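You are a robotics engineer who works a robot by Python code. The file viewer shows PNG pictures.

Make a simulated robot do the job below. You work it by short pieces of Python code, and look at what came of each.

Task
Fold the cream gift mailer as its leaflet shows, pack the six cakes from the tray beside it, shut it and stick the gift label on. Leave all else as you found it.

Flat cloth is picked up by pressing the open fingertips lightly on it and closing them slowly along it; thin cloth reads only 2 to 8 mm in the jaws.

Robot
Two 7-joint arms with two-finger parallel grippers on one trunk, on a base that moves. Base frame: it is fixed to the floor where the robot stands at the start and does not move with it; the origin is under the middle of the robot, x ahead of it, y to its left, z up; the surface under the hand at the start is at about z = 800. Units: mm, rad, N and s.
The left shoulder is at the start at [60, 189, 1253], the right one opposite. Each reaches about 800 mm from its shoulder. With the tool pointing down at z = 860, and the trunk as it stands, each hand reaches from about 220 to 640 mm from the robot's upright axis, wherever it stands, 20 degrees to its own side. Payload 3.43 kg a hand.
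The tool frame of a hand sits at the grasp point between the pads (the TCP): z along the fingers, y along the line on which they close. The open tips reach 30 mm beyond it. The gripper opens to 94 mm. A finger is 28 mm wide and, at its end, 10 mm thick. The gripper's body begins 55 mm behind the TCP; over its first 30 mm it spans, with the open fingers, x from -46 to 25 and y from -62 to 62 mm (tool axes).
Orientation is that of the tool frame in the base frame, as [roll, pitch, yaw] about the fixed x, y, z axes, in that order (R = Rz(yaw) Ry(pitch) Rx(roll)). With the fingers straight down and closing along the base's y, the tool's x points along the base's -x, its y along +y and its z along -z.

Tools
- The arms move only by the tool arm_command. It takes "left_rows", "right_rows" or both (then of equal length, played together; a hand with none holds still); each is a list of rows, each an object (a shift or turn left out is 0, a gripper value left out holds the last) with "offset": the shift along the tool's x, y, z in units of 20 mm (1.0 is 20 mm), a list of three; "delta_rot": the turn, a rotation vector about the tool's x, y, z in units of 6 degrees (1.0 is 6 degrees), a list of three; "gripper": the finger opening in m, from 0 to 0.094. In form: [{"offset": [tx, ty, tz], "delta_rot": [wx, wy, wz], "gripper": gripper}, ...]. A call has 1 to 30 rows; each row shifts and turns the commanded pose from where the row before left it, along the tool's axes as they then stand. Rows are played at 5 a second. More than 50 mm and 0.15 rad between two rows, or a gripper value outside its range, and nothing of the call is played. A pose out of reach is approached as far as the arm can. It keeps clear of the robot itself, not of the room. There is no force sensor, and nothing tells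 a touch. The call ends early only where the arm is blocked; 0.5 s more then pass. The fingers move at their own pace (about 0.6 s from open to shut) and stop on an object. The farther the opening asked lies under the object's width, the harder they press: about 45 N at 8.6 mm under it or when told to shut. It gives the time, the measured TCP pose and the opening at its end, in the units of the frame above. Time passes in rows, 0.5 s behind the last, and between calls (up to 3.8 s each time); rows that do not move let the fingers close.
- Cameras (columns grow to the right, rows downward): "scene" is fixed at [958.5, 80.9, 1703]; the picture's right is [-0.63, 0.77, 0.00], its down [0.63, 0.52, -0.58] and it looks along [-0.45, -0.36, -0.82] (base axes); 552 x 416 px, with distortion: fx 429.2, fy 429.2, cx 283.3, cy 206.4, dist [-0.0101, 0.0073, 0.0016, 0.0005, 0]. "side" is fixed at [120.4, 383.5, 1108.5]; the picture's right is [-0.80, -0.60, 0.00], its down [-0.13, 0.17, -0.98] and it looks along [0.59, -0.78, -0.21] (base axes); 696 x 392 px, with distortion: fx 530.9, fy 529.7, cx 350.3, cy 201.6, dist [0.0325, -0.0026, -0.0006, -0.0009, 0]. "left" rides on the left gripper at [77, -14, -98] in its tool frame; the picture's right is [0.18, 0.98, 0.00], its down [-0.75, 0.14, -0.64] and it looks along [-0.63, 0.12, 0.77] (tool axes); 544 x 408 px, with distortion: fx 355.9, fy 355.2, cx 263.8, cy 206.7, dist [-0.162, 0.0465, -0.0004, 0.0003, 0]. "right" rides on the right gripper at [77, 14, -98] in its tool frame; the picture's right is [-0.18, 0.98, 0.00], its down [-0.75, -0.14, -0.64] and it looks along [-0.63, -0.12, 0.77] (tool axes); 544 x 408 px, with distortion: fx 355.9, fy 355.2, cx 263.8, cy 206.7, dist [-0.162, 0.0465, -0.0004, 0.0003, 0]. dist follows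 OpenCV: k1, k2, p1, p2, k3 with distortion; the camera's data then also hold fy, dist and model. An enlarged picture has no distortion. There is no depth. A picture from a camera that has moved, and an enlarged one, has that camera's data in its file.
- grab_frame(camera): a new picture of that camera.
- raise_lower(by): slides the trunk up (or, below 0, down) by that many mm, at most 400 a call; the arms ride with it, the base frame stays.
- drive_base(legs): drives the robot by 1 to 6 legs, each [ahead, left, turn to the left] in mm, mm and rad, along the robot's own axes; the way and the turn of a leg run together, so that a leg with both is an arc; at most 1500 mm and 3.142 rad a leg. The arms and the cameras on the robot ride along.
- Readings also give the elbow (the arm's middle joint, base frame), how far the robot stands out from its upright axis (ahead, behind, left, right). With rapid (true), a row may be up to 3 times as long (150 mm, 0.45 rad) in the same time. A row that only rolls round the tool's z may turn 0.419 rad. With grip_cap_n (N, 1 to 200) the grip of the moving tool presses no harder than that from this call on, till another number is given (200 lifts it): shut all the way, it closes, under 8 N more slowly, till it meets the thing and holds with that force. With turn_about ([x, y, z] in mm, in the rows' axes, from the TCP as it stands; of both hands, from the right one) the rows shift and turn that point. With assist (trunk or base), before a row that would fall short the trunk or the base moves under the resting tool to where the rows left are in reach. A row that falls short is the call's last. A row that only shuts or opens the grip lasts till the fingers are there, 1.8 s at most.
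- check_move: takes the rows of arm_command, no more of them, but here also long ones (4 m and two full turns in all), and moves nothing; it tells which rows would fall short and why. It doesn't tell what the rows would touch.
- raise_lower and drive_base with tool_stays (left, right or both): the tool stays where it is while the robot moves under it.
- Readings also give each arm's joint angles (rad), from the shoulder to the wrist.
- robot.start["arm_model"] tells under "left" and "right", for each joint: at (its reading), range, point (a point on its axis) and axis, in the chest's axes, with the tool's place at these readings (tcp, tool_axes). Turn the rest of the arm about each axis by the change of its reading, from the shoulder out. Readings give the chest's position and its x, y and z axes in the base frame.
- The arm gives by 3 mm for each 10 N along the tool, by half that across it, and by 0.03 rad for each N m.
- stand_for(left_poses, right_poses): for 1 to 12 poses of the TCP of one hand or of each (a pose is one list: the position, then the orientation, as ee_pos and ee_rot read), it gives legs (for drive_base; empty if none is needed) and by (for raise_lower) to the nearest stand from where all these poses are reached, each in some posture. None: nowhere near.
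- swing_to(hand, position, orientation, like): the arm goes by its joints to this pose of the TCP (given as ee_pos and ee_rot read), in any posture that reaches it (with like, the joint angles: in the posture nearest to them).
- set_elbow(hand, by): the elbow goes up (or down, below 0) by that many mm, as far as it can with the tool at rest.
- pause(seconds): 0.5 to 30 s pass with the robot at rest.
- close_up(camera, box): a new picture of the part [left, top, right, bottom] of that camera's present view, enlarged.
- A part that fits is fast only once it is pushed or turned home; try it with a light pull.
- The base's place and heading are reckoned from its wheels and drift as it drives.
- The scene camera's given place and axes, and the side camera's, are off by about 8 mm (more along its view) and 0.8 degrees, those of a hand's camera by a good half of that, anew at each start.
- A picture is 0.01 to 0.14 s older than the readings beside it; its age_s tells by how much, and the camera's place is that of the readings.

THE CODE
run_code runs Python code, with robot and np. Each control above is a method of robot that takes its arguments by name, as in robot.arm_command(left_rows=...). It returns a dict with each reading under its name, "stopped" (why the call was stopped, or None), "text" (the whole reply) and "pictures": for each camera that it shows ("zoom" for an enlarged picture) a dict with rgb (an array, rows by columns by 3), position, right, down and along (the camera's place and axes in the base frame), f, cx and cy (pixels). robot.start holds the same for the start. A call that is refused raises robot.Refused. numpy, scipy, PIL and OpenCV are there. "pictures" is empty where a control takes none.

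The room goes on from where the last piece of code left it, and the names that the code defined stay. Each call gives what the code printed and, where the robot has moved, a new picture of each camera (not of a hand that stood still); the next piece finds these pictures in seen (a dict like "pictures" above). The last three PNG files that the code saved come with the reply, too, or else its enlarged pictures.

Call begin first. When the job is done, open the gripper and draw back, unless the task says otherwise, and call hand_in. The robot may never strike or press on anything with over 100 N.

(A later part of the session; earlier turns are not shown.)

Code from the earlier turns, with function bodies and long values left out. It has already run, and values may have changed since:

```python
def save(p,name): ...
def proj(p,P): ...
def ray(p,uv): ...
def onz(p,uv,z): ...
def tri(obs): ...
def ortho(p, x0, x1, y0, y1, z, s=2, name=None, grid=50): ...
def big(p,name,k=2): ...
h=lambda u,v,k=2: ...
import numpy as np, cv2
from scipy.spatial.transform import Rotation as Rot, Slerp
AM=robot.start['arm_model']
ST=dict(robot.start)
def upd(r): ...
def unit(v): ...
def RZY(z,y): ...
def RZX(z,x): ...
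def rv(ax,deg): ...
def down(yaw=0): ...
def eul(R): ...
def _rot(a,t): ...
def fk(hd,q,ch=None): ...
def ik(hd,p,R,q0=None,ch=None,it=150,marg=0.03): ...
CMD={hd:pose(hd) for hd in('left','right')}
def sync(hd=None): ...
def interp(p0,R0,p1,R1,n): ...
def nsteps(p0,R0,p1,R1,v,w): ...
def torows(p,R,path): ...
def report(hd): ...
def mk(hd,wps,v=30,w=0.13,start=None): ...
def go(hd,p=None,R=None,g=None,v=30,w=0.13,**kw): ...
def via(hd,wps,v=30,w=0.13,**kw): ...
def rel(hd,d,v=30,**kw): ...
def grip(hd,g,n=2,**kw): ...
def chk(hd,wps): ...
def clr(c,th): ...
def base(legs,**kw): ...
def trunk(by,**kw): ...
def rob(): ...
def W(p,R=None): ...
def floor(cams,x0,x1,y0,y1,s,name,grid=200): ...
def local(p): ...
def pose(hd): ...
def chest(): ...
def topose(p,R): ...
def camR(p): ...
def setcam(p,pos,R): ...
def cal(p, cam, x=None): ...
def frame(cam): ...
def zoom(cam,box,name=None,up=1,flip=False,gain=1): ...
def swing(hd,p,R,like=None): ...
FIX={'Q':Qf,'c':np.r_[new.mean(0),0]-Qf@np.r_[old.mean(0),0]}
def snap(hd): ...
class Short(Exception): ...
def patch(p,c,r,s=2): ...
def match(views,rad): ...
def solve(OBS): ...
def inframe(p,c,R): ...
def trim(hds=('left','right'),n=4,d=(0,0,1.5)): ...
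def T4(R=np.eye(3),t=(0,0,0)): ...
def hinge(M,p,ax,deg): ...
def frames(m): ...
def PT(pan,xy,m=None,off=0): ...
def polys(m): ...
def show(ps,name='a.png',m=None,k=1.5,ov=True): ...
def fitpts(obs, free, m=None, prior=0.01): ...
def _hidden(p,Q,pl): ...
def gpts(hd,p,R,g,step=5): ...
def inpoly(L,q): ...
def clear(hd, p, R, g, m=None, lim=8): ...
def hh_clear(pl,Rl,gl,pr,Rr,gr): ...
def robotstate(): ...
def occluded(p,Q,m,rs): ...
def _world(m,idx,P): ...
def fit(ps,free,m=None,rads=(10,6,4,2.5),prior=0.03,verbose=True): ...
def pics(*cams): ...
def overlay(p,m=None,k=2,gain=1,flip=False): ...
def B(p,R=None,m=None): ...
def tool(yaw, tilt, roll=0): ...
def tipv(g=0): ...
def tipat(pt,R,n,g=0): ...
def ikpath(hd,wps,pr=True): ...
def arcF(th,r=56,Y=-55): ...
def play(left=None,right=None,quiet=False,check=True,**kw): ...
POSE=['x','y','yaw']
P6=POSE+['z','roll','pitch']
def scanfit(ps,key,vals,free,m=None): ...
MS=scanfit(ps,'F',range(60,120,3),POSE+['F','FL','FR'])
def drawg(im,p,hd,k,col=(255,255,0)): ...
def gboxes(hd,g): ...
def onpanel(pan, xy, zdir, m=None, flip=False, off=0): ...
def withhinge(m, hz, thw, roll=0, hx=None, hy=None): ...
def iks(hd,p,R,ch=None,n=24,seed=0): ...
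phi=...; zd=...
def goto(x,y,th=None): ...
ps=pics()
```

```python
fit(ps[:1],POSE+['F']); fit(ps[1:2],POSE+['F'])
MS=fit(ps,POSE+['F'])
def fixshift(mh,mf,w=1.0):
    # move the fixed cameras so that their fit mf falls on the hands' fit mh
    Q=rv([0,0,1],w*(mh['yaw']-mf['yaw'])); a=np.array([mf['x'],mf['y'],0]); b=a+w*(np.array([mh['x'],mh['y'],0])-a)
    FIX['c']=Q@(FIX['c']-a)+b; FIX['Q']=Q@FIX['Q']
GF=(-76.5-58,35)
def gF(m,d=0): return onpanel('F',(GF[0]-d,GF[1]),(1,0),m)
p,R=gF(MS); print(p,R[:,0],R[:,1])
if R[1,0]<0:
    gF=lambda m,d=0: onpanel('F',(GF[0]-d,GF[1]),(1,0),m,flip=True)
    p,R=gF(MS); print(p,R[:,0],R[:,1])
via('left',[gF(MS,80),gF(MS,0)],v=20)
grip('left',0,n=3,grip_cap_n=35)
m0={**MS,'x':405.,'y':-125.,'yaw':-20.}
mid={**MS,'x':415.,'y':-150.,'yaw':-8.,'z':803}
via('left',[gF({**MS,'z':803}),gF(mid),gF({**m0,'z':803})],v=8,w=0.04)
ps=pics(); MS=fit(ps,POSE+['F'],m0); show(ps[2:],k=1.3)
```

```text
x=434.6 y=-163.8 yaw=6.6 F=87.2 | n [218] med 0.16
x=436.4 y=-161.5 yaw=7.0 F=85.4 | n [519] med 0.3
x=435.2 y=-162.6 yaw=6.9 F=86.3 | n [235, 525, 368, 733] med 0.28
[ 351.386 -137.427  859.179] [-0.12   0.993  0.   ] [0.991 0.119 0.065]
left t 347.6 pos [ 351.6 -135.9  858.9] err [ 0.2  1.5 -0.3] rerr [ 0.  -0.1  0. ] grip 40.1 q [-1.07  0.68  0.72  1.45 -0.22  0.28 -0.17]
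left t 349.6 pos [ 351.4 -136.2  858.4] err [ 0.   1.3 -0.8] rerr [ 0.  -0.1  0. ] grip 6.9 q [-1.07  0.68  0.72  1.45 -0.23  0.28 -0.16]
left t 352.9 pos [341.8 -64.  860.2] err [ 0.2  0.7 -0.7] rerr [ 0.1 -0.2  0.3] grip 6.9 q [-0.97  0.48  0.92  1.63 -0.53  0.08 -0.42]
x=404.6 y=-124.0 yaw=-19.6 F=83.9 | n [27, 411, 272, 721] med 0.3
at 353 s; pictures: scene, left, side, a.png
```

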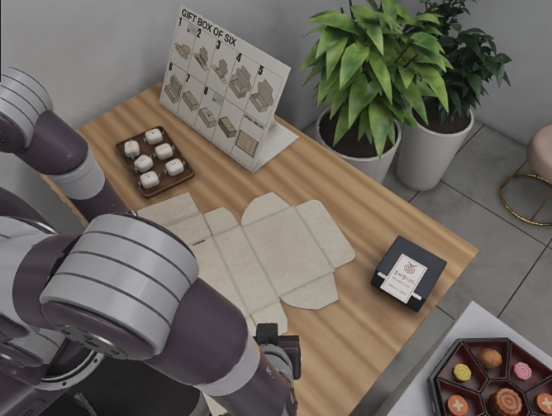

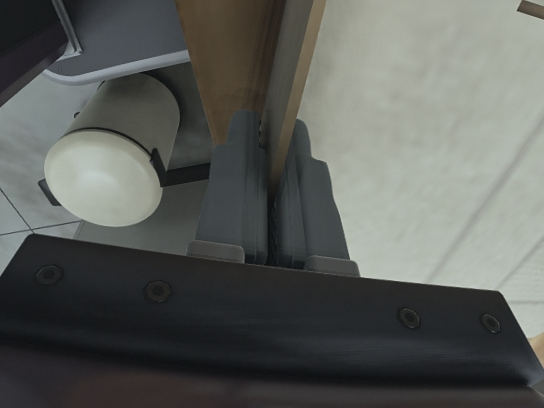

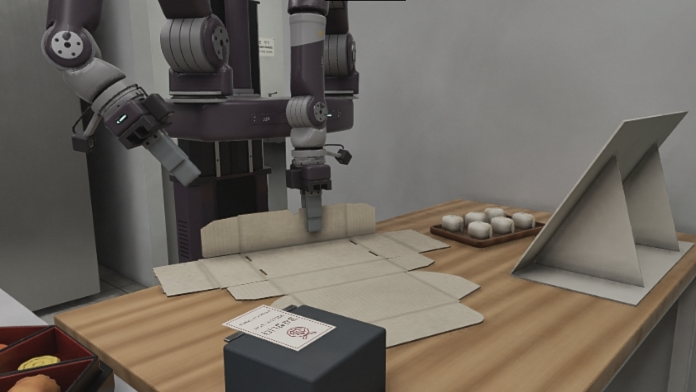

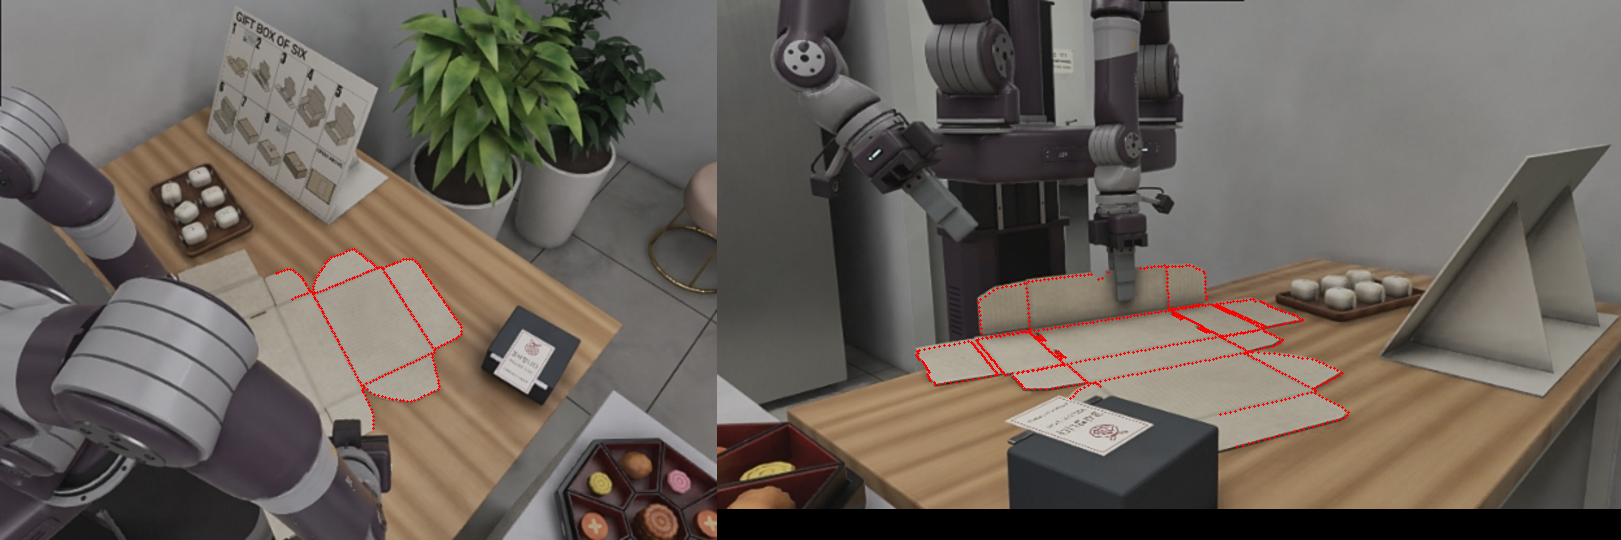

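```python
zoom('left',[190,90,360,260],'a.png',1.5,gain=1.8)
grip('left',0,n=3,grip_cap_n=45)
zoom('left',[190,90,360,260],'b.png',1.5,gain=1.8)
print(LAST['text'])
```

```text
left t 353.6 pos [341.8 -64.  860.4] err [ 0.2  0.7 -0.5] rerr [ 0.1 -0.2  0.3] grip 6.9 q [-0.97  0.48  0.92  1.63 -0.53  0.08 -0.42]
t: 353.6
left_ee_pos: [404.6, -353.7, 860.4]
left_ee_rot: [3.074, -0.002, -2.14]
left_gripper_width: 6.9
left_joint angles: [-0.972, 0.476, 0.918, 1.627, -0.527, 0.077, -0.419]
left_elbow: [442.3, -426.5, 1334.7]
right_ee_pos: [430.7, -39.8, 1001.7]
right_ee_rot: [-3.14, 0.697, 0.558]
right_gripper_width: 0.0
right_joint angles: [1.119, 0.426, 0.461, 2.005, -2.142, -0.806, 0.325]
right_elbow: [564.2, -73.0, 1413.0]
left joints allow a turn about the tool's z of: [4.887, -3.84]
trunk travel left (down, up): [-767.0, 223.0]
robot x, y, heading: [627.6, -475.6, 2.916]
stands out: [317.0, 256.0, 278.0, 531.0]
chest position: [627.3, -470.5, 1196.3]
chest axes: [[-0.9746, 0.2238, -0.0006], [-0.2238, -0.9746, 0.0017], [-0.0002, 0.0018, 1.0]]
at 354 s; pictures: scene, side, a.png, b.png
```

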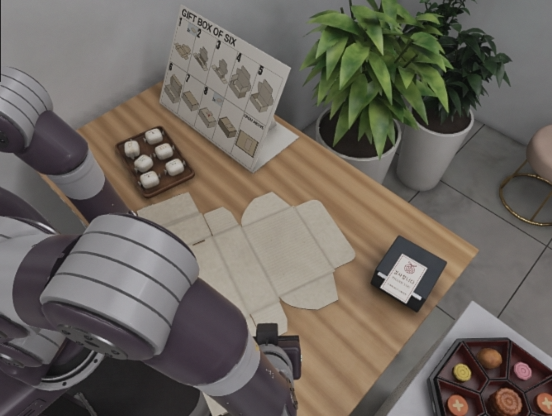

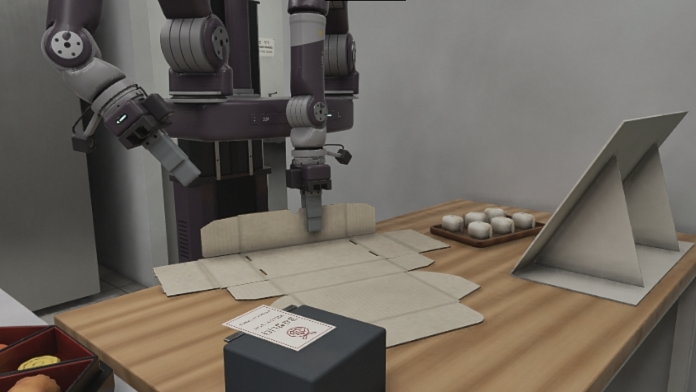

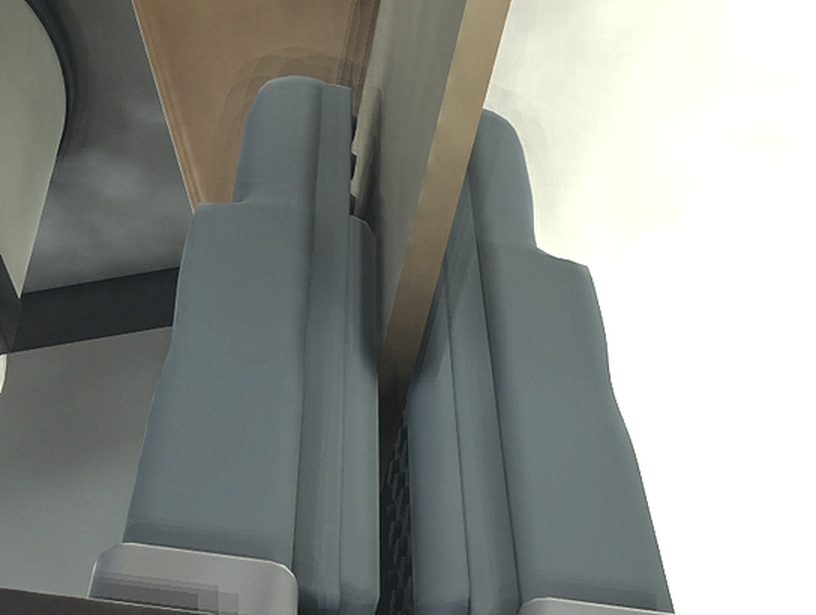

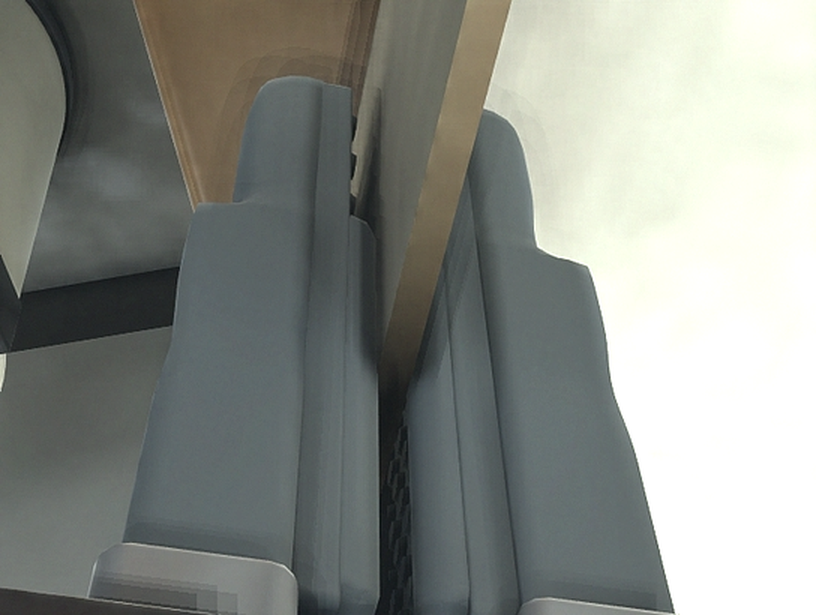

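```python
MS['F']=86.3
def tilted(m,roll,pitch,hz):
    mm={**m,'roll':roll,'pitch':pitch}; p=PT('base',(-76.5,0),mm); t=PT('base',(-76.5,0),m)
    mm['x']+=t[0]-p[0]; mm['y']+=t[1]-p[1]; mm['z']+=801+hz-p[2]; return mm
mflat=dict(MS)
mt=tilted(mflat,-11,-12,56)
ikpath('left',[gF(tilted(mflat,-11*s,-12*s,2+54*s)) for s in(0,.25,.5,.75,1)])
via('left',[gF(tilted(mflat,-11*s,-12*s,2+54*s)) for s in(.25,.5,.75,1)],v=6,w=0.03)
ps=pics(); show(ps[2:],k=1.3,m={**tilted(mflat,-11,4,56),'F':70,'Bk':-3})
```

```text
[341. -64. 861.] [-0.97  0.49  0.91  1.63 -0.52  0.07 -0.42] 0.0 0.0
[339. -61. 872.] [-0.96  0.28  1.15  1.55 -0.62  0.05 -0.34] 0.0 0.0
[337. -57. 884.] [-0.95  0.08  1.36  1.49 -0.66  0.03 -0.3 ] 0.0 0.0
[336. -54. 895.] [-0.94 -0.12  1.54  1.45 -0.69  0.01 -0.29] 0.0 0.0
[334. -51. 905.] [-0.93 -0.26  1.63  1.49 -0.28 -0.05 -0.72] 0.1 0.0
left t 356.4 pos [333.9 -49.3 906. ] err [-0.6  1.6  0.7] rerr [ 0.   0.1 -0.1] grip 6.9 q [-0.93 -0.31  1.67  1.47 -0.66 -0.02 -0.34]
at 356 s; pictures: scene, left, side, a.png
```

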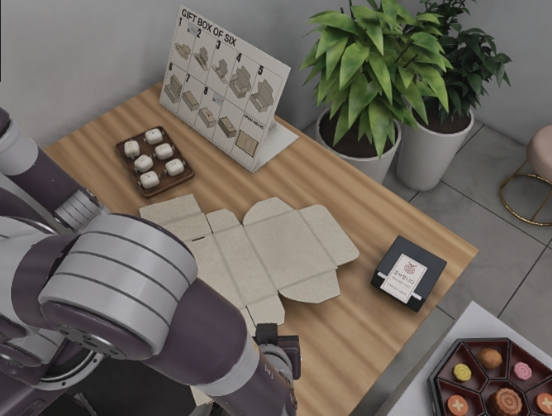

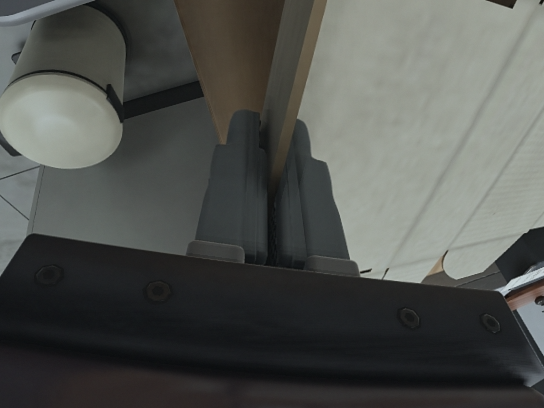

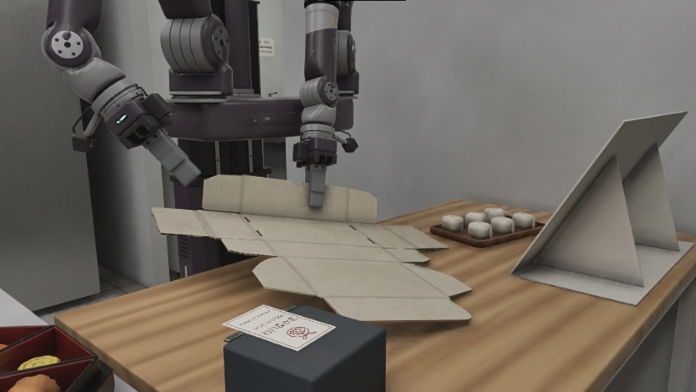

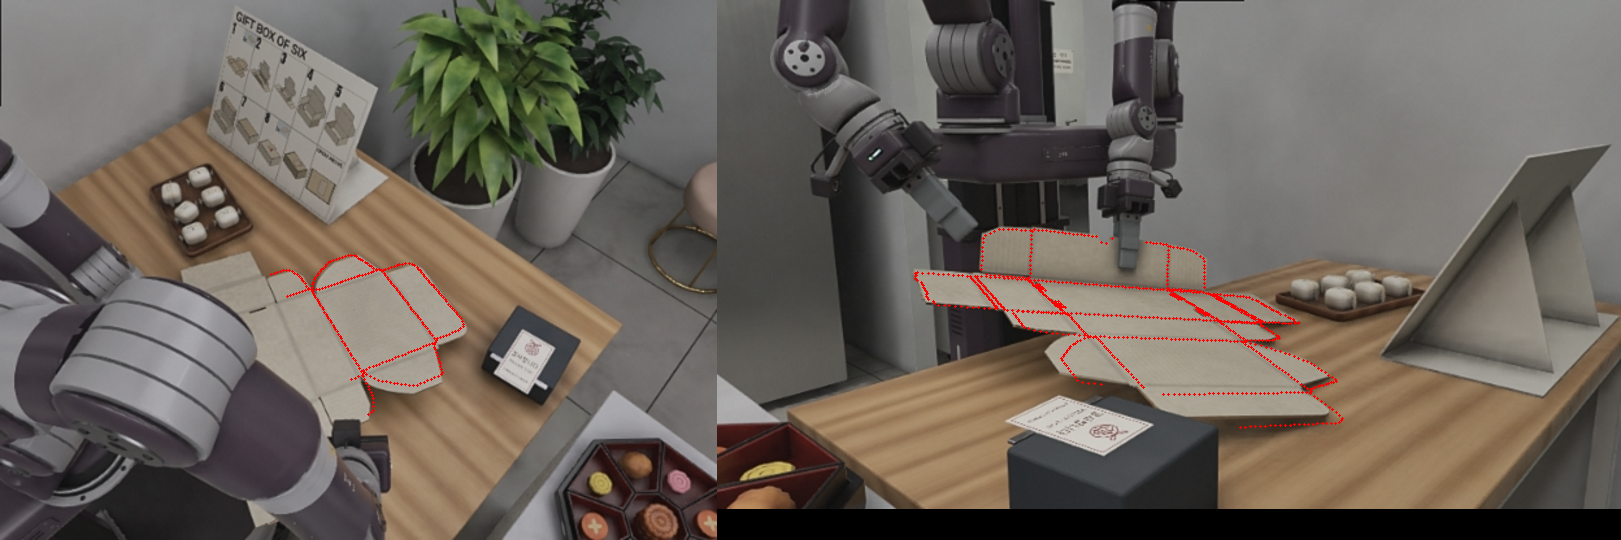

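```python
ps2=pics(('side',[130,150,490,350]),('scene',[150,180,370,350]))
m={**tilted(mflat,-11,3,56),'F':71,'Bk':-2}
m=fit(ps+ps2,P6+['F','Bk','Lid'],m,rads=(20,14,10,6,4))
MS=fit(ps+ps2,P6+['F','Bk','Lid','Tuck','SR','SL','BR','DR'],m,rads=(6,4,2.5))
phi=np.radians(33); zd=np.array([-np.sin(phi),np.cos(phi)])
GB=np.array([76.5+46,-150])
def gB(m,d=0): return onpanel('Bk',GB-zd*d,zd,m)
p,R=gB(MS); print(p,R[:,2],R[:,1],clear('right',p,R,7)); print(clear('right',p,R,50,lim=15))
for d in(110,60,0):
    print(d,iks('right',*gB(MS,d),n=16),fk('right',ik('right',*gB(MS,d),[0.75,1.32,0.68,0.51,-2.43,-1.87,1.98])[0])[2][5])
show(ps2,k=1.3)
```

```text
x=401.2 y=-126.6 yaw=-22.6 z=852.9 roll=-10.8 pitch=4.5 F=71.1 Bk=0.0 Lid=0.1 | n [126, 540, 284, 791, 771, 266] med 0.34
x=401.1 y=-126.7 yaw=-22.7 z=852.2 roll=-10.9 pitch=4.7 F=71.3 Bk=1.1 Lid=-0.8 Tuck=0.1 SR=0.4 SL=1.9 BR=0.2 DR=0.1 | n [121, 524, 285, 782, 751, 260] med 0.26
[ 459.193 -310.44   871.215] [-0.197  0.973 -0.123] [0.129 0.15  0.98 ] {'tip+:Bk': 2.8, 'tip-:Bk': 2.8, 'tip+:BR': 2.4, 'tip-:BR': 2.5, 'fin+:BR': 2.3, 'fin-:BR': 2.6}
{'pod:DR': 13.7}
110 [] [ 486.087 -581.172  936.643]
60 [] [ 495.894 -553.408  914.637]
0 [array([ 0.754,  1.557,  0.527,  0.403, -2.467, -1.977,  2.123])] [ 499.469 -509.776  896.457]
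at 356 s; pictures: a.png
```

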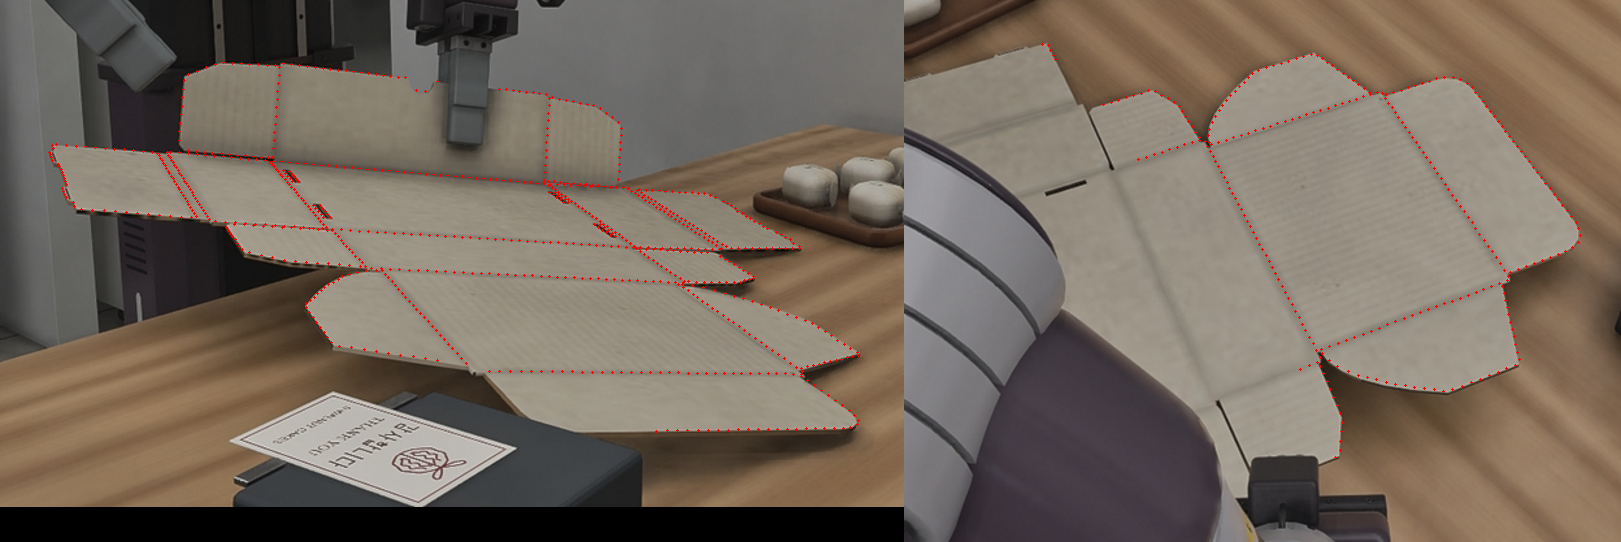

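```python
def hook(pan,xy,zdir,depth,beta,s,g=90,c=10,m=None,flip=False):
    M=frames(m or MS)[pan]; d=M[:3,:3]@np.array([zdir[0],zdir[1],0.]); n=M[:3,2]; e=PT(pan,xy,m)-d*depth; b=np.radians(beta)
    z=np.cos(b)*d-np.sin(b)*n; y=np.sin(b)*d+np.cos(b)*n
    return e-y*(-g/2+c)-z*(32-s),RZY(z,-y if flip else y),g
hw=[hook('Bk',GB,zd,37,b,s,g,c) for b,s,g,c in[(45,-70,90,14),(45,-20,90,14),(45,10,90,14),(38,35,90,14),(25,58,90,14),(12,69,70,14),(0,69,30,15)]]
q=np.array(ST['right_joint angles'])
for p,R,g in hw:
    q,e1,e2=ik('right',p,R,q); print(p.round(),q.round(2),round(e1),round(e2),fk('right',q)[2][5].round(),clear('right',p,R,g),hh_clear(*pose('left'),7,p,R,g))
print(pose('right')); print(chk('right',[([340,-380,1060],tool(75,45))]+hw))
```

```text
[ 488. -381.  974.] [ 0.69  1.05  0.02  1.38 -2.83 -1.32  2.15] 0 0 [ 536. -500. 1134.] {} (270.4, np.str_('body'), 'tip+')
[ 477. -352.  935.] [ 0.66  1.06  0.08  1.46 -2.79 -1.17  2.11] 0 0 [ 524. -471. 1095.] {} (240.5, np.str_('body'), 'tip+')
[ 470. -335.  912.] [ 0.64  1.07  0.12  1.49 -2.76 -1.09  2.09] 0 0 [ 517. -454. 1072.] {} (226.1, np.str_('body'), 'tip+')
[ 465. -322.  895.] [ 0.65  1.16  0.12  1.43 -2.7  -1.17  2.04] 0 0 [ 513. -460. 1039.] {} (213.8, np.str_('tip+'), 'tip+')
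[ 461. -308.  888.] [ 0.68  1.31  0.1   1.31 -2.62 -1.37  1.99] 0 0 [ 509. -476.  996.] {} (206.4, np.str_('tip+'), 'tip+')
[ 460. -305.  883.] [ 0.72  1.48  0.06  1.15 -2.56 -1.61  1.99] 0 0 [ 505. -494.  950.] {} (213.5, np.str_('tip+'), 'tip+')
[ 459. -310.  871.] [ 0.75  1.72 -0.01  0.91 -2.5  -1.87  2.03] 0 0 [ 500. -510.  896.] {} (224.6, np.str_('tip+'), 'tip+')
(array([ 385.834, -375.411, 1002.   ]), array([[-0.544, -0.705,  0.456],
       [-0.541,  0.71 ,  0.452],
       [-0.642, -0.001, -0.767]]))
every row is in reach
at 356 s; pictures: scene, side
```

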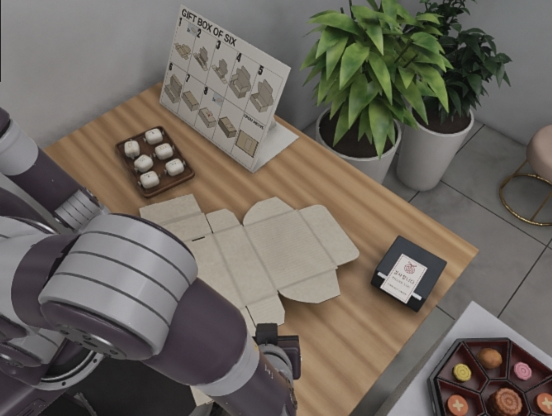

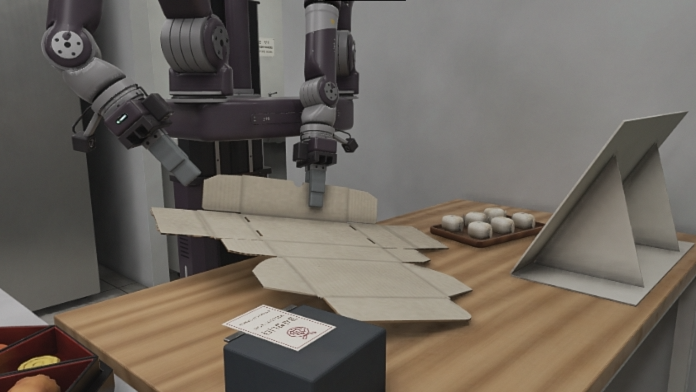

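```python
via('right',[([400,-380,1030],tool(70,45),90),hw[0]])
via('right',hw[1:],v=10,w=0.08)
ps=pics(); ps2=pics(('side',[130,150,490,350]))
m=fit(ps+ps2,P6+['F','Bk','Lid'],rads=(6,4,2.5))
p,R=pose('right'); M=frames(m)['Bk']; print(M[:3,:3].T@(p-M[:3,3]), np.degrees(np.arccos(R[:,1]@M[:3,2])))
```

```text
right t 359.8 pos [ 490.  -381.9  974.9] err [ 1.5 -0.8  0.8] rerr [-0.1  0.2  0.2] grip 89.7 q [ 0.69  1.    0.11  1.35 -2.83 -1.32  2.14]
right t 364.3 pos [ 460.  -310.9  869.1] err [ 0.8 -0.5 -2.1] rerr [-0.   0.1 -0. ] grip 29.9 q [ 0.76  1.67  0.07  0.9  -2.5  -1.86  2.02]
x=401.9 y=-127.5 yaw=-22.5 z=852.3 roll=-10.8 pitch=4.3 F=71.7 Bk=1.0 Lid=-1.8 | n [119, 350, 383, 642, 640] med 0.26
[ 122.308 -149.473   -2.767] 0.4250118483656633
at 364 s; pictures: scene, right, side, 340_zoom.png
```

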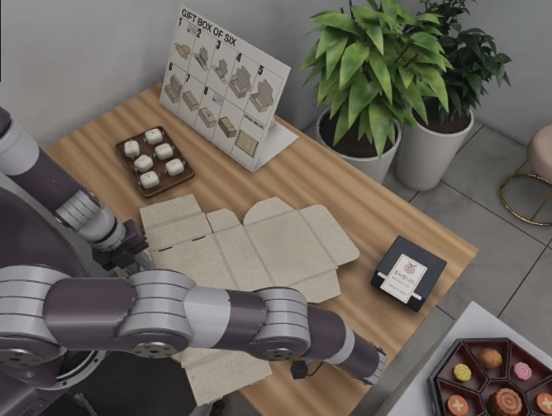

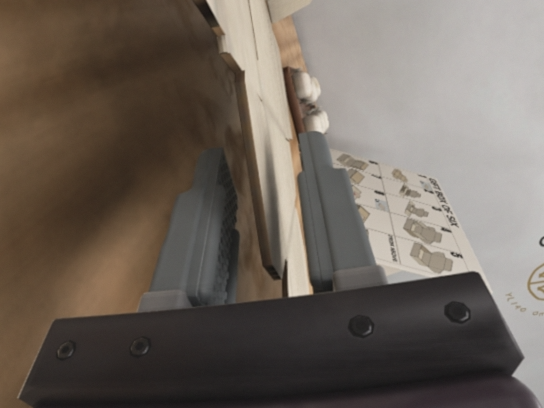

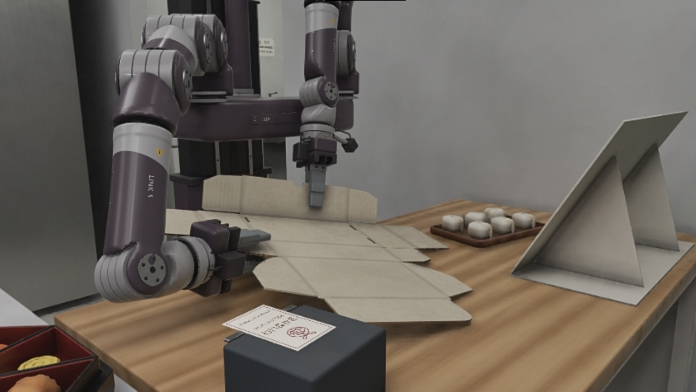

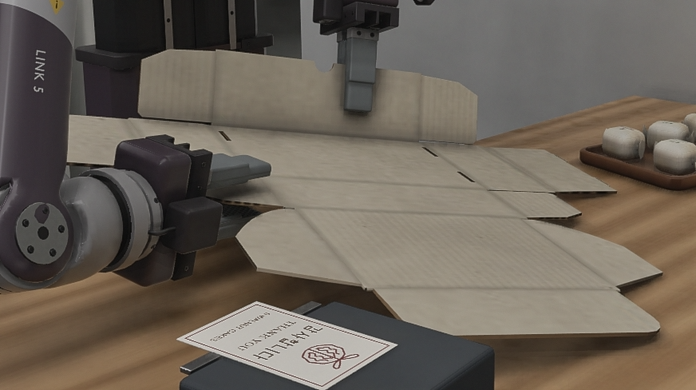

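```python
MS=m
GB=GB+zd*9
p,R=gB(MS); go('right',p+R[:,1]*0.5,R,v=5)
grip('right',0,n=3,grip_cap_n=45)
grip('left',40,n=2)
p,R=CMD['left']; via('left',[(p-R[:,2]*70+[15,0,0],R),([380,60,1010],down(-90)),([380,260,1020],down(-80))],v=20)
ps=pics(); ps2=pics(('side',[130,150,490,350]))
m={**MS,'F':85}; m=fit(ps+ps2,P6+['F','Bk','Lid'],m,rads=(20,14,10,6,4)); m=fit(ps+ps2,P6+['F','Bk','Lid','BR'],m,rads=(6,4,2.5))
show(ps2+ps[:1],k=1.3,m=m)
```

```text
right t 365.2 pos [ 458.7 -302.1  872. ] err [0.1 0.1 0.7] rerr [-0.  -0.3 -0.2] grip 29.9 q [ 0.74  1.64  0.09  0.94 -2.5  -1.82  2.  ]
right t 366.1 pos [ 459.1 -302.2  871.9] err [0.4 0.  0.6] rerr [ 0.1 -0.  -0.2] grip 6.4 q [ 0.74  1.65  0.09  0.94 -2.5  -1.83  2.  ]
left t 367.2 pos [335.3 -49.9 905.7] err [0.8 1.  0.4] rerr [-0.1 -0.   0. ] grip 40.0 q [-0.93 -0.33  1.68  1.47 -0.66 -0.02 -0.34]
NOT PLAYED (from row 0): left hand would fall short: row 8, 10 (row 8: joint 4 at its end (1 is at the shoulder); short by 6.0 mm and 0.017 rad; another posture of the arm reaches the last pose; with assist the robot looks for a place from which the rows are in reach)
Traceback (most recent call last):
  File "code58", line 7, in <module>
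    p,R=CMD['left']; via('left',[(p-R[:,2]*70+[15,0,0],R),([380,60,1010],down(-90)),([380,260,1020],down(-80))],v=20)
                     ~~~^^^^^^^^^^^^^^^^^^^^^^^^^^^^^^^^^^^^^^^^^^^^^^^^^^^^^^^^^^^^^^^^^^^^^^^^^^^^^^^^^^^^^^^^^^^^^
  File "code44", line 12, in play
    print('NOT PLAYED (from row %d):'%i,t); raise Short()
                                            ^^^^^^^^^^^^^
Short
at 367 s; pictures: scene, right, left, side
```

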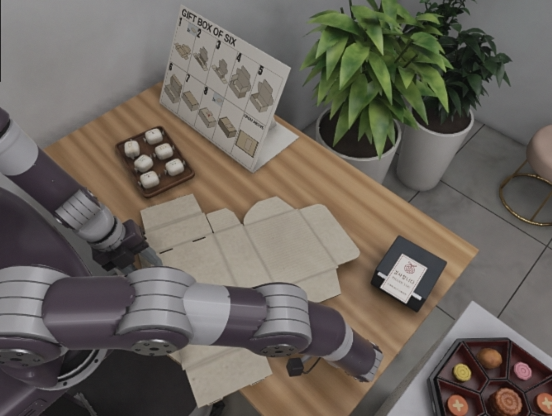

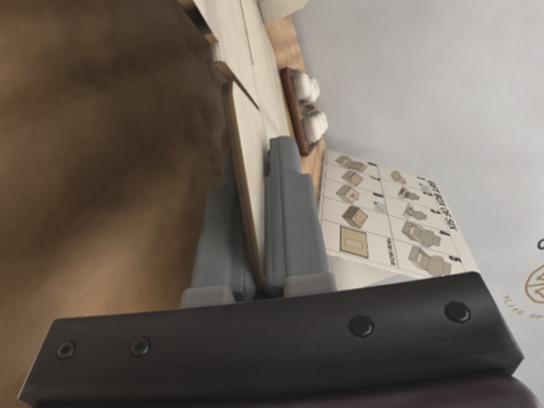

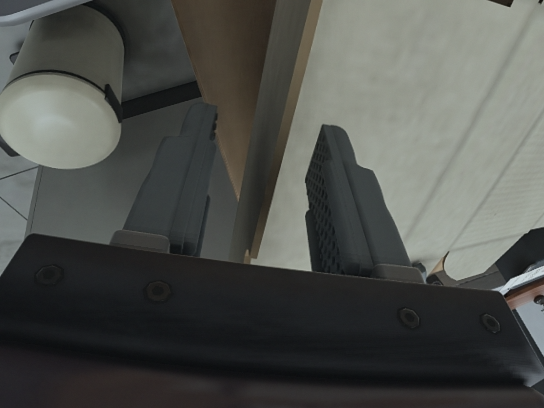

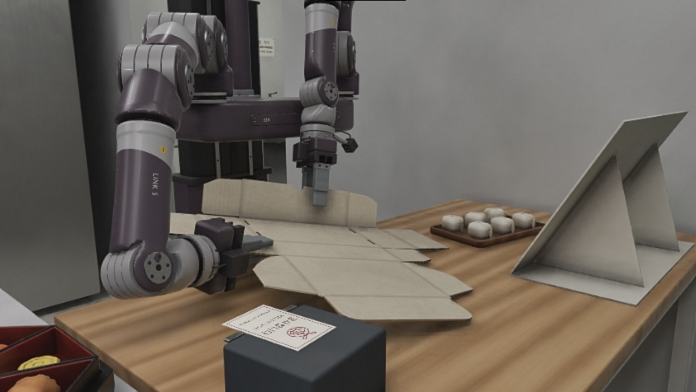

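```python
p,R=CMD['left']; via('left',[(p-R[:,2]*65+[20,-10,0],R),([440,-20,1010],down(-100)),([470,130,1030],down(-90)),([450,300,1030],down(-80))],v=20)
ps=pics(); ps2=pics(('side',[130,150,490,350]))
m={**MS,'F':85}; m=fit(ps+ps2,P6+['F','Bk','Lid'],m,rads=(20,14,10,6,4)); m=fit(ps+ps2,P6+['F','Bk','Lid','BR'],m,rads=(6,4,2.5))
MS=m
show(ps2+ps[:1],k=1.3,m=m)
p,R=CMD['right']; M=frames(m)['Bk']; print(M[:3,:3].T@(p-M[:3,3]),M[:3,:3].T@R, PT('base',(76.5,0)))
```

```text
NOT PLAYED (from row 0): left hand would fall short: row 7, 8, 9, 10 (row 7: joint 4 at its end (1 is at the shoulder); short by 7.0 mm and 0.017 rad; another posture of the arm reaches the last pose; with assist the robot looks for a place from which the rows are in reach)
Traceback (most recent call last):
  File "code59", line 2, in <module>
    p,R=CMD['left']; via('left',[(p-R[:,2]*65+[20,-10,0],R),([440,-20,1010],down(-100)),([470,130,1030],down(-90)),([450,300,1030],down(-80))],v=20)
                     ~~~^^^^^^^^^^^^^^^^^^^^^^^^^^^^^^^^^^^^^^^^^^^^^^^^^^^^^^^^^^^^^^^^^^^^^^^^^^^^^^^^^^^^^^^^^^^^^^^^^^^^^^^^^^^^^^^^^^^^^^^^^^^^
  File "code44", line 12, in play
    print('NOT PLAYED (from row %d):'%i,t); raise Short()
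                                            ^^^^^^^^^^^^^
Short
at 367 s; pictures: scene, side
```

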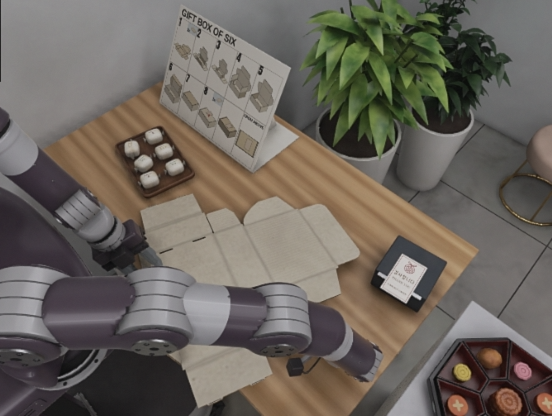

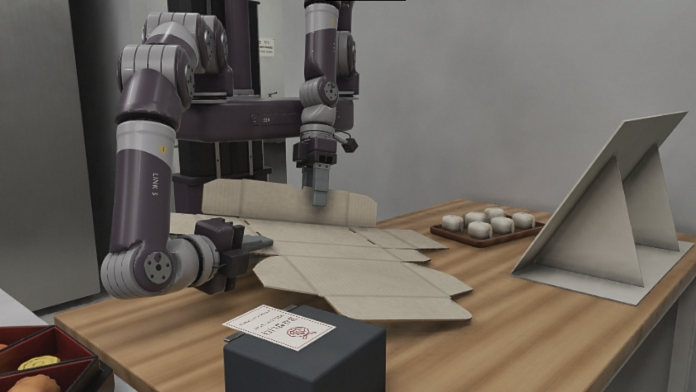

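```python
def chkp(hd,wps,v=20,w=0.13):
    path=mk(hd,wps,v,w)
    return robot.check_move(**{hd+'_rows':torows(*CMD[hd],path[:30])})['text']
p,R=CMD['left']; p1=p-R[:,2]*60+[15,-10,0]
ikpath('left',mk('left',[(p1,R),([440,-20,1010],down(-100))],20))
for w in [[(p1,R)],[(p1,R),([400,-60,975],down(-110))],[(p1,R),([400,-60,975],down(-110)),([480,40,990],down(-100))],[(p1,R),([400,-60,975],down(-110)),([480,40,990],down(-100)),([480,300,990],down(-80))]]:
    print(chkp('left',w))
```

```text
[336. -49. 924.] [-0.92 -0.28  1.52  1.6  -0.45 -0.03 -0.55] 0.1 0.0
[337. -47. 943.] [-0.91 -0.26  1.38  1.72 -0.47 -0.04 -0.54] 0.0 0.0
[338. -45. 962.] [-0.9  -0.23  1.23  1.84 -0.5  -0.04 -0.52] 0.0 0.0
[355. -41. 970.] [-0.84  0.03  0.88  2.   -0.58 -0.05 -0.47] 0.0 0.0
[372. -36. 978.] [-0.79  0.33  0.41  2.22 -0.7  -0.05 -0.37] 0.0 0.0
[389. -32. 986.] [-0.75  0.67 -0.22  2.49 -2.49 -0.05  1.41] 0.1 0.0
[406. -28. 994.] [-0.69  0.66 -0.21  2.42 -2.83 -0.16  1.72] 2.7 1.5
[ 423.  -24. 1002.] [-0.63  0.61 -0.08  2.3  -2.83 -0.24  1.7 ] 12.6 3.7
[ 440.  -20. 1010.] [-0.58  0.62 -0.08  2.25 -2.83 -0.32  1.69] 20.4 6.0
every row is in reach
left hand would fall short: row 6, 7 (row 6: the arm can't take that pose from this posture; short by 15.0 mm and 0.087 rad; another posture of the arm reaches the last pose; with assist the robot looks for a place from which the rows are in reach)
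left hand would fall short: row 6, 7 (row 6: the arm can't take that pose from this posture; short by 15.0 mm and 0.087 rad; another posture of the arm reaches the last pose; with assist the robot looks for a place from which the rows are in reach)
left hand would fall short: row 6, 7 (row 6: the arm can't take that pose from this posture; short by 15.0 mm and 0.087 rad; another posture of the arm reaches the last pose; with assist the robot looks for a place from which the rows are in reach)
at 367 s; pictures: scene, side
```

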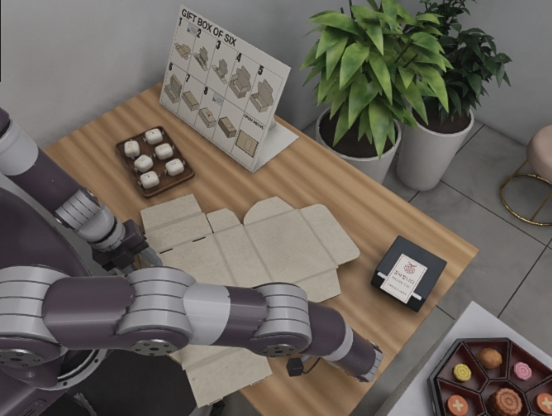

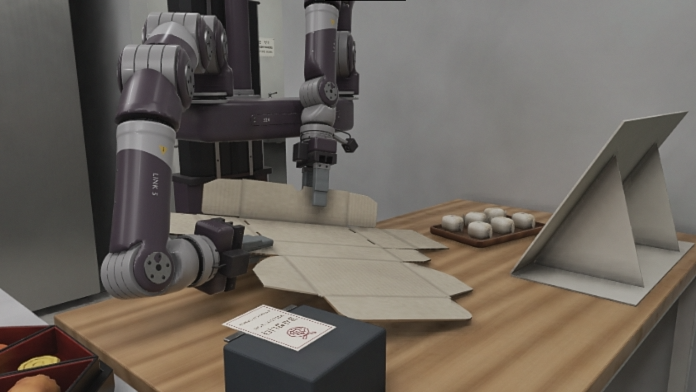

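```python
def jpath(hd,p,R,like,v=25,w=0.1):
    q0=np.array(ST[hd+'_joint angles']); q1,e1,e2=ik(hd,np.array(p,float),R,like); assert e1<2 and e2<1,(e1,e2)
    P0,Q0=fk(hd,q0)[:2]; dp=CMD[hd][0]-P0; dR=Rot.from_matrix(CMD[hd][1]@Q0.T).as_rotvec()
    S=np.linspace(0,1,400); out=[]; last=CMD[hd]
    for s in S[1:]:
        P,Q=fk(hd,q0+(q1-q0)*s)[:2]; P=P+dp*(1-s); Q=Rot.from_rotvec(dR*(1-s)).as_matrix()@Q
        if np.linalg.norm(P-last[0])>v or Rot.from_matrix(Q@last[1].T).magnitude()>w or s==1: last=(P,Q); out.append(last)
    out[-1]=(np.array(p,float),R); return out
go('left',p1,R,v=20)
jp=jpath('left',[480,280,1000],down(-80),[0.2,0.3,0.5,1.9,0,0.45,-1.6]); print(np.array([a[0] for a in jp]).round()[::3])
play(left=jp)
ps=pics(); ps2=pics(('side',[130,150,490,350]))
m={**MS,'F':85}; m=fit(ps+ps2,P6+['F','Bk','Lid'],m,rads=(20,14,10,6,4)); m=fit(ps+ps2,P6+['F','Bk','Lid','BR'],m,rads=(6,4,2.5))
MS=m
show(ps2+ps[:1],k=1.3,m=m)
p,R=CMD['right']; M=frames(m)['Bk']; print(M[:3,:3].T@(p-M[:3,3]),M[:3,:3].T@R, PT('base',(76.5,0)))
```

```text
left t 368.3 pos [338.3 -44.1 962. ] err [0.1 0.7 0.1] rerr [-0.2  0.   0. ] grip 40.0 q [-0.9  -0.26  1.27  1.82 -0.69 -0.03 -0.33]
[[360. -32. 965.]
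 [416.  19. 975.]
 [457.  83. 983.]
 [480. 155. 990.]
 [486. 230. 996.]]
left t 371.6 pos [478.8 281.9 999.1] err [-1.2  1.9 -0.9] rerr [-0.5 -0.   0.2] grip 40.0 q [ 0.28  0.42  0.26  2.04  0.02  0.42 -1.69]
x=401.7 y=-127.9 yaw=-22.1 z=848.7 roll=-11.0 pitch=1.3 F=76.3 Bk=-1.6 Lid=-1.5 | n [16, 180, 413, 605, 606] med 0.29
x=401.7 y=-127.8 yaw=-22.1 z=848.8 roll=-11.0 pitch=1.3 F=76.3 Bk=-1.6 Lid=-1.6 BR=-0.2 | n [16, 154, 412, 604, 603] med 0.25
[ 117.814 -142.53    -0.977] [[-0.838  0.007 -0.546]
 [-0.546 -0.004  0.838]
 [ 0.004  1.     0.008]] [ 472.584 -156.514  847.003]
at 372 s; pictures: scene, left, side, a.png
```

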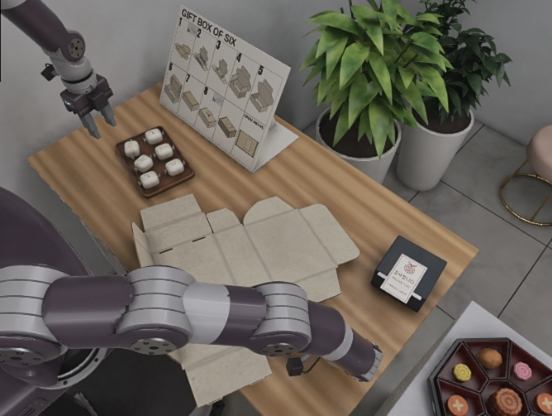

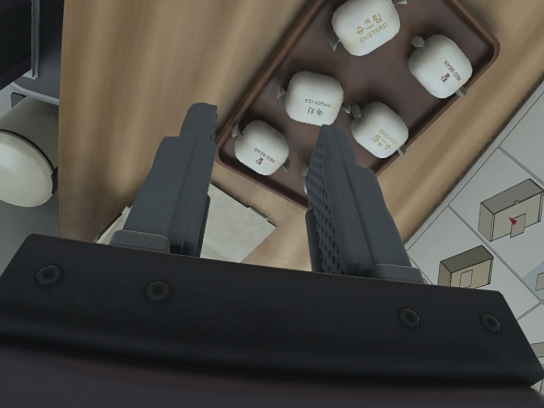

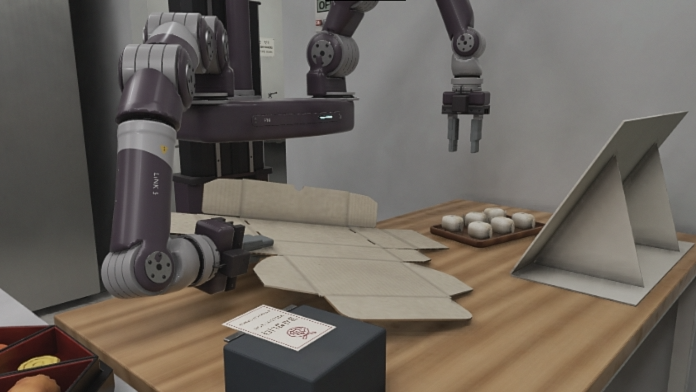

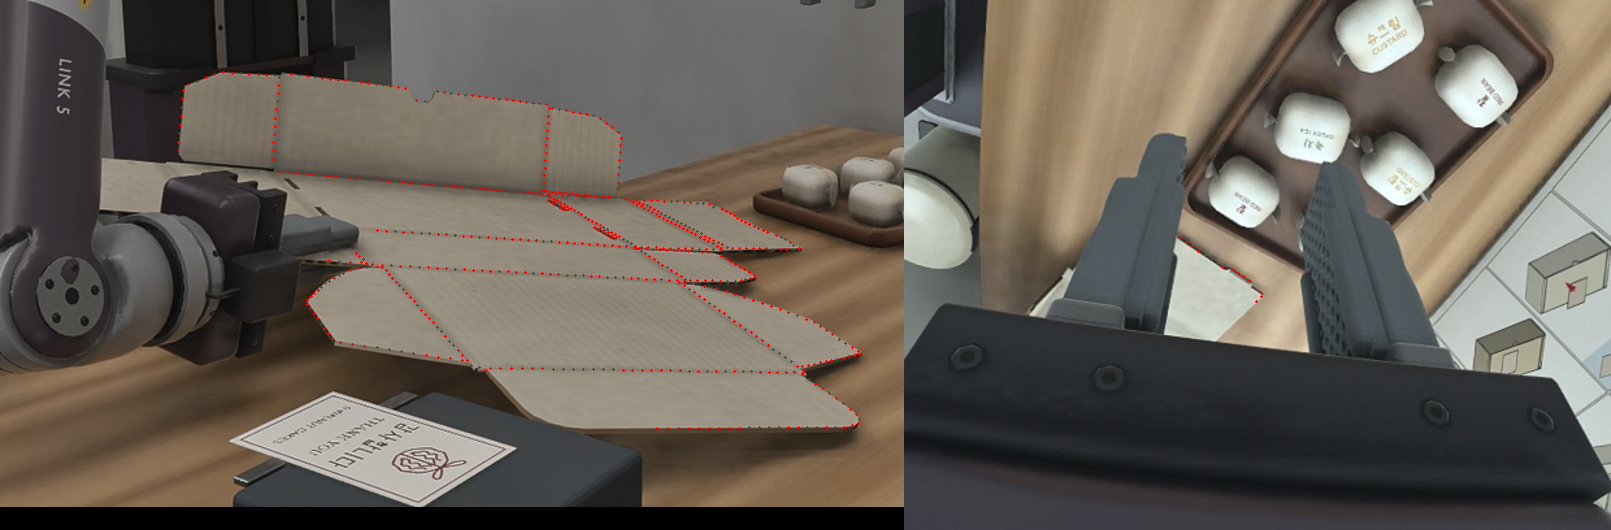

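```python
M=frames(MS)['Bk']; p,R=CMD['right']; TREL=np.linalg.inv(M)@T4(R,p)
def bstate(s,hz,thw,roll):
    m0={**MS,'roll':0,'pitch':0,'z':801,'Lid':0,'x':401.7+40*s,'y':-127.8-8*s,'yaw':-22+5*s}
    mm=withhinge(m0,hz,thw,roll); M=frames(mm)['Bk']@TREL; return M[:3,3],M[:3,:3],mm
bs=[bstate(*a) for a in[(0,46,8,-9.5),(0,44,20,-7),(0.1,41,32,-4),(0.2,38,45,-2),(0.4,35,58,0),(0.6,32,72,0),(0.8,28,90,0),(1,26,105,0),(1,26,120,0),(1,26,132,0),(1,26,142,0)]]
ikpath('right',bs)
for p,R,mm in bs: print({k:v for k,v in clear('right',p,R,6,mm).items() if k[:3] not in('tip','fin')},end=' ')
via('right',[b[:2] for b in bs[:7]],v=8,w=0.06)
ps=pics(); ps2=pics(('side',[130,40,490,350]))
m=fit(ps+ps2,P6+['F','Bk','Lid'],bs[6][2],rads=(20,14,10,6,4))
show(ps[2:3]+ps2,k=1.3,m=m)
```

```text
[ 451. -301.  874.] [ 0.77  1.52  0.16  1.06 -2.5  -1.69  1.78] 0.0 0.0
[ 451. -300.  875.] [ 0.76  1.44  0.2   1.12 -2.51 -1.6   1.57] 0.0 0.0
[ 456. -300.  873.] [ 0.76  1.39  0.22  1.16 -2.5  -1.52  1.36] 0.0 0.0
[ 457. -299.  872.] [ 0.77  1.3   0.27  1.23 -2.47 -1.41  1.12] 0.0 0.0
[ 462. -299.  871.] [ 0.77  1.24  0.32  1.28 -2.42 -1.31  0.87] 0.0 0.0
[ 465. -297.  872.] [ 0.79  1.14  0.39  1.37 -2.33 -1.19  0.58] 0.0 0.0
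[ 463. -294.  870.] [ 0.82  1.04  0.49  1.45 -2.16 -1.07  0.16] 0.0 0.0
[ 464. -292.  867.] [ 0.85  1.    0.58  1.48 -2.01 -1.05 -0.22] 0.0 0.0
[ 454. -289.  863.] [ 0.91  0.98  0.69  1.49 -1.87 -1.07 -0.61] 0.0 0.0
[ 447. -287.  858.] [ 0.96  1.    0.77  1.46 -1.8  -1.13 -0.9 ] 0.1 0.0
[ 443. -285.  853.] [ 1.01  1.04  0.81  1.41 -1.77 -1.2  -1.11] 0.0 0.0
{} {} {} {} {} {} {} {'cam:SR3': 4.1} {'cam:SR3': -0.3} {'cam:SR3': -3.4} {'body:SR2': 4.2, 'body:SR3': 4.0, 'cam:SR3': -6.6, 'cam:table': 7.2} right t 378.7 pos [ 463.1 -293.7  869.1] err [-0.3 -0.  -1.2] rerr [ 0.3  0.5 -0.2] grip 6.4 q [ 0.82  1.03  0.52  1.45 -2.17 -1.08  0.17]
x=432.8 y=-135.2 yaw=-17.2 z=814.1 roll=-0.2 pitch=-9.8 F=78.7 Bk=80.7 Lid=-2.9 | n [14, 288, 229, 469, 474] med 0.33
at 379 s; pictures: scene, right, side, a.png
```

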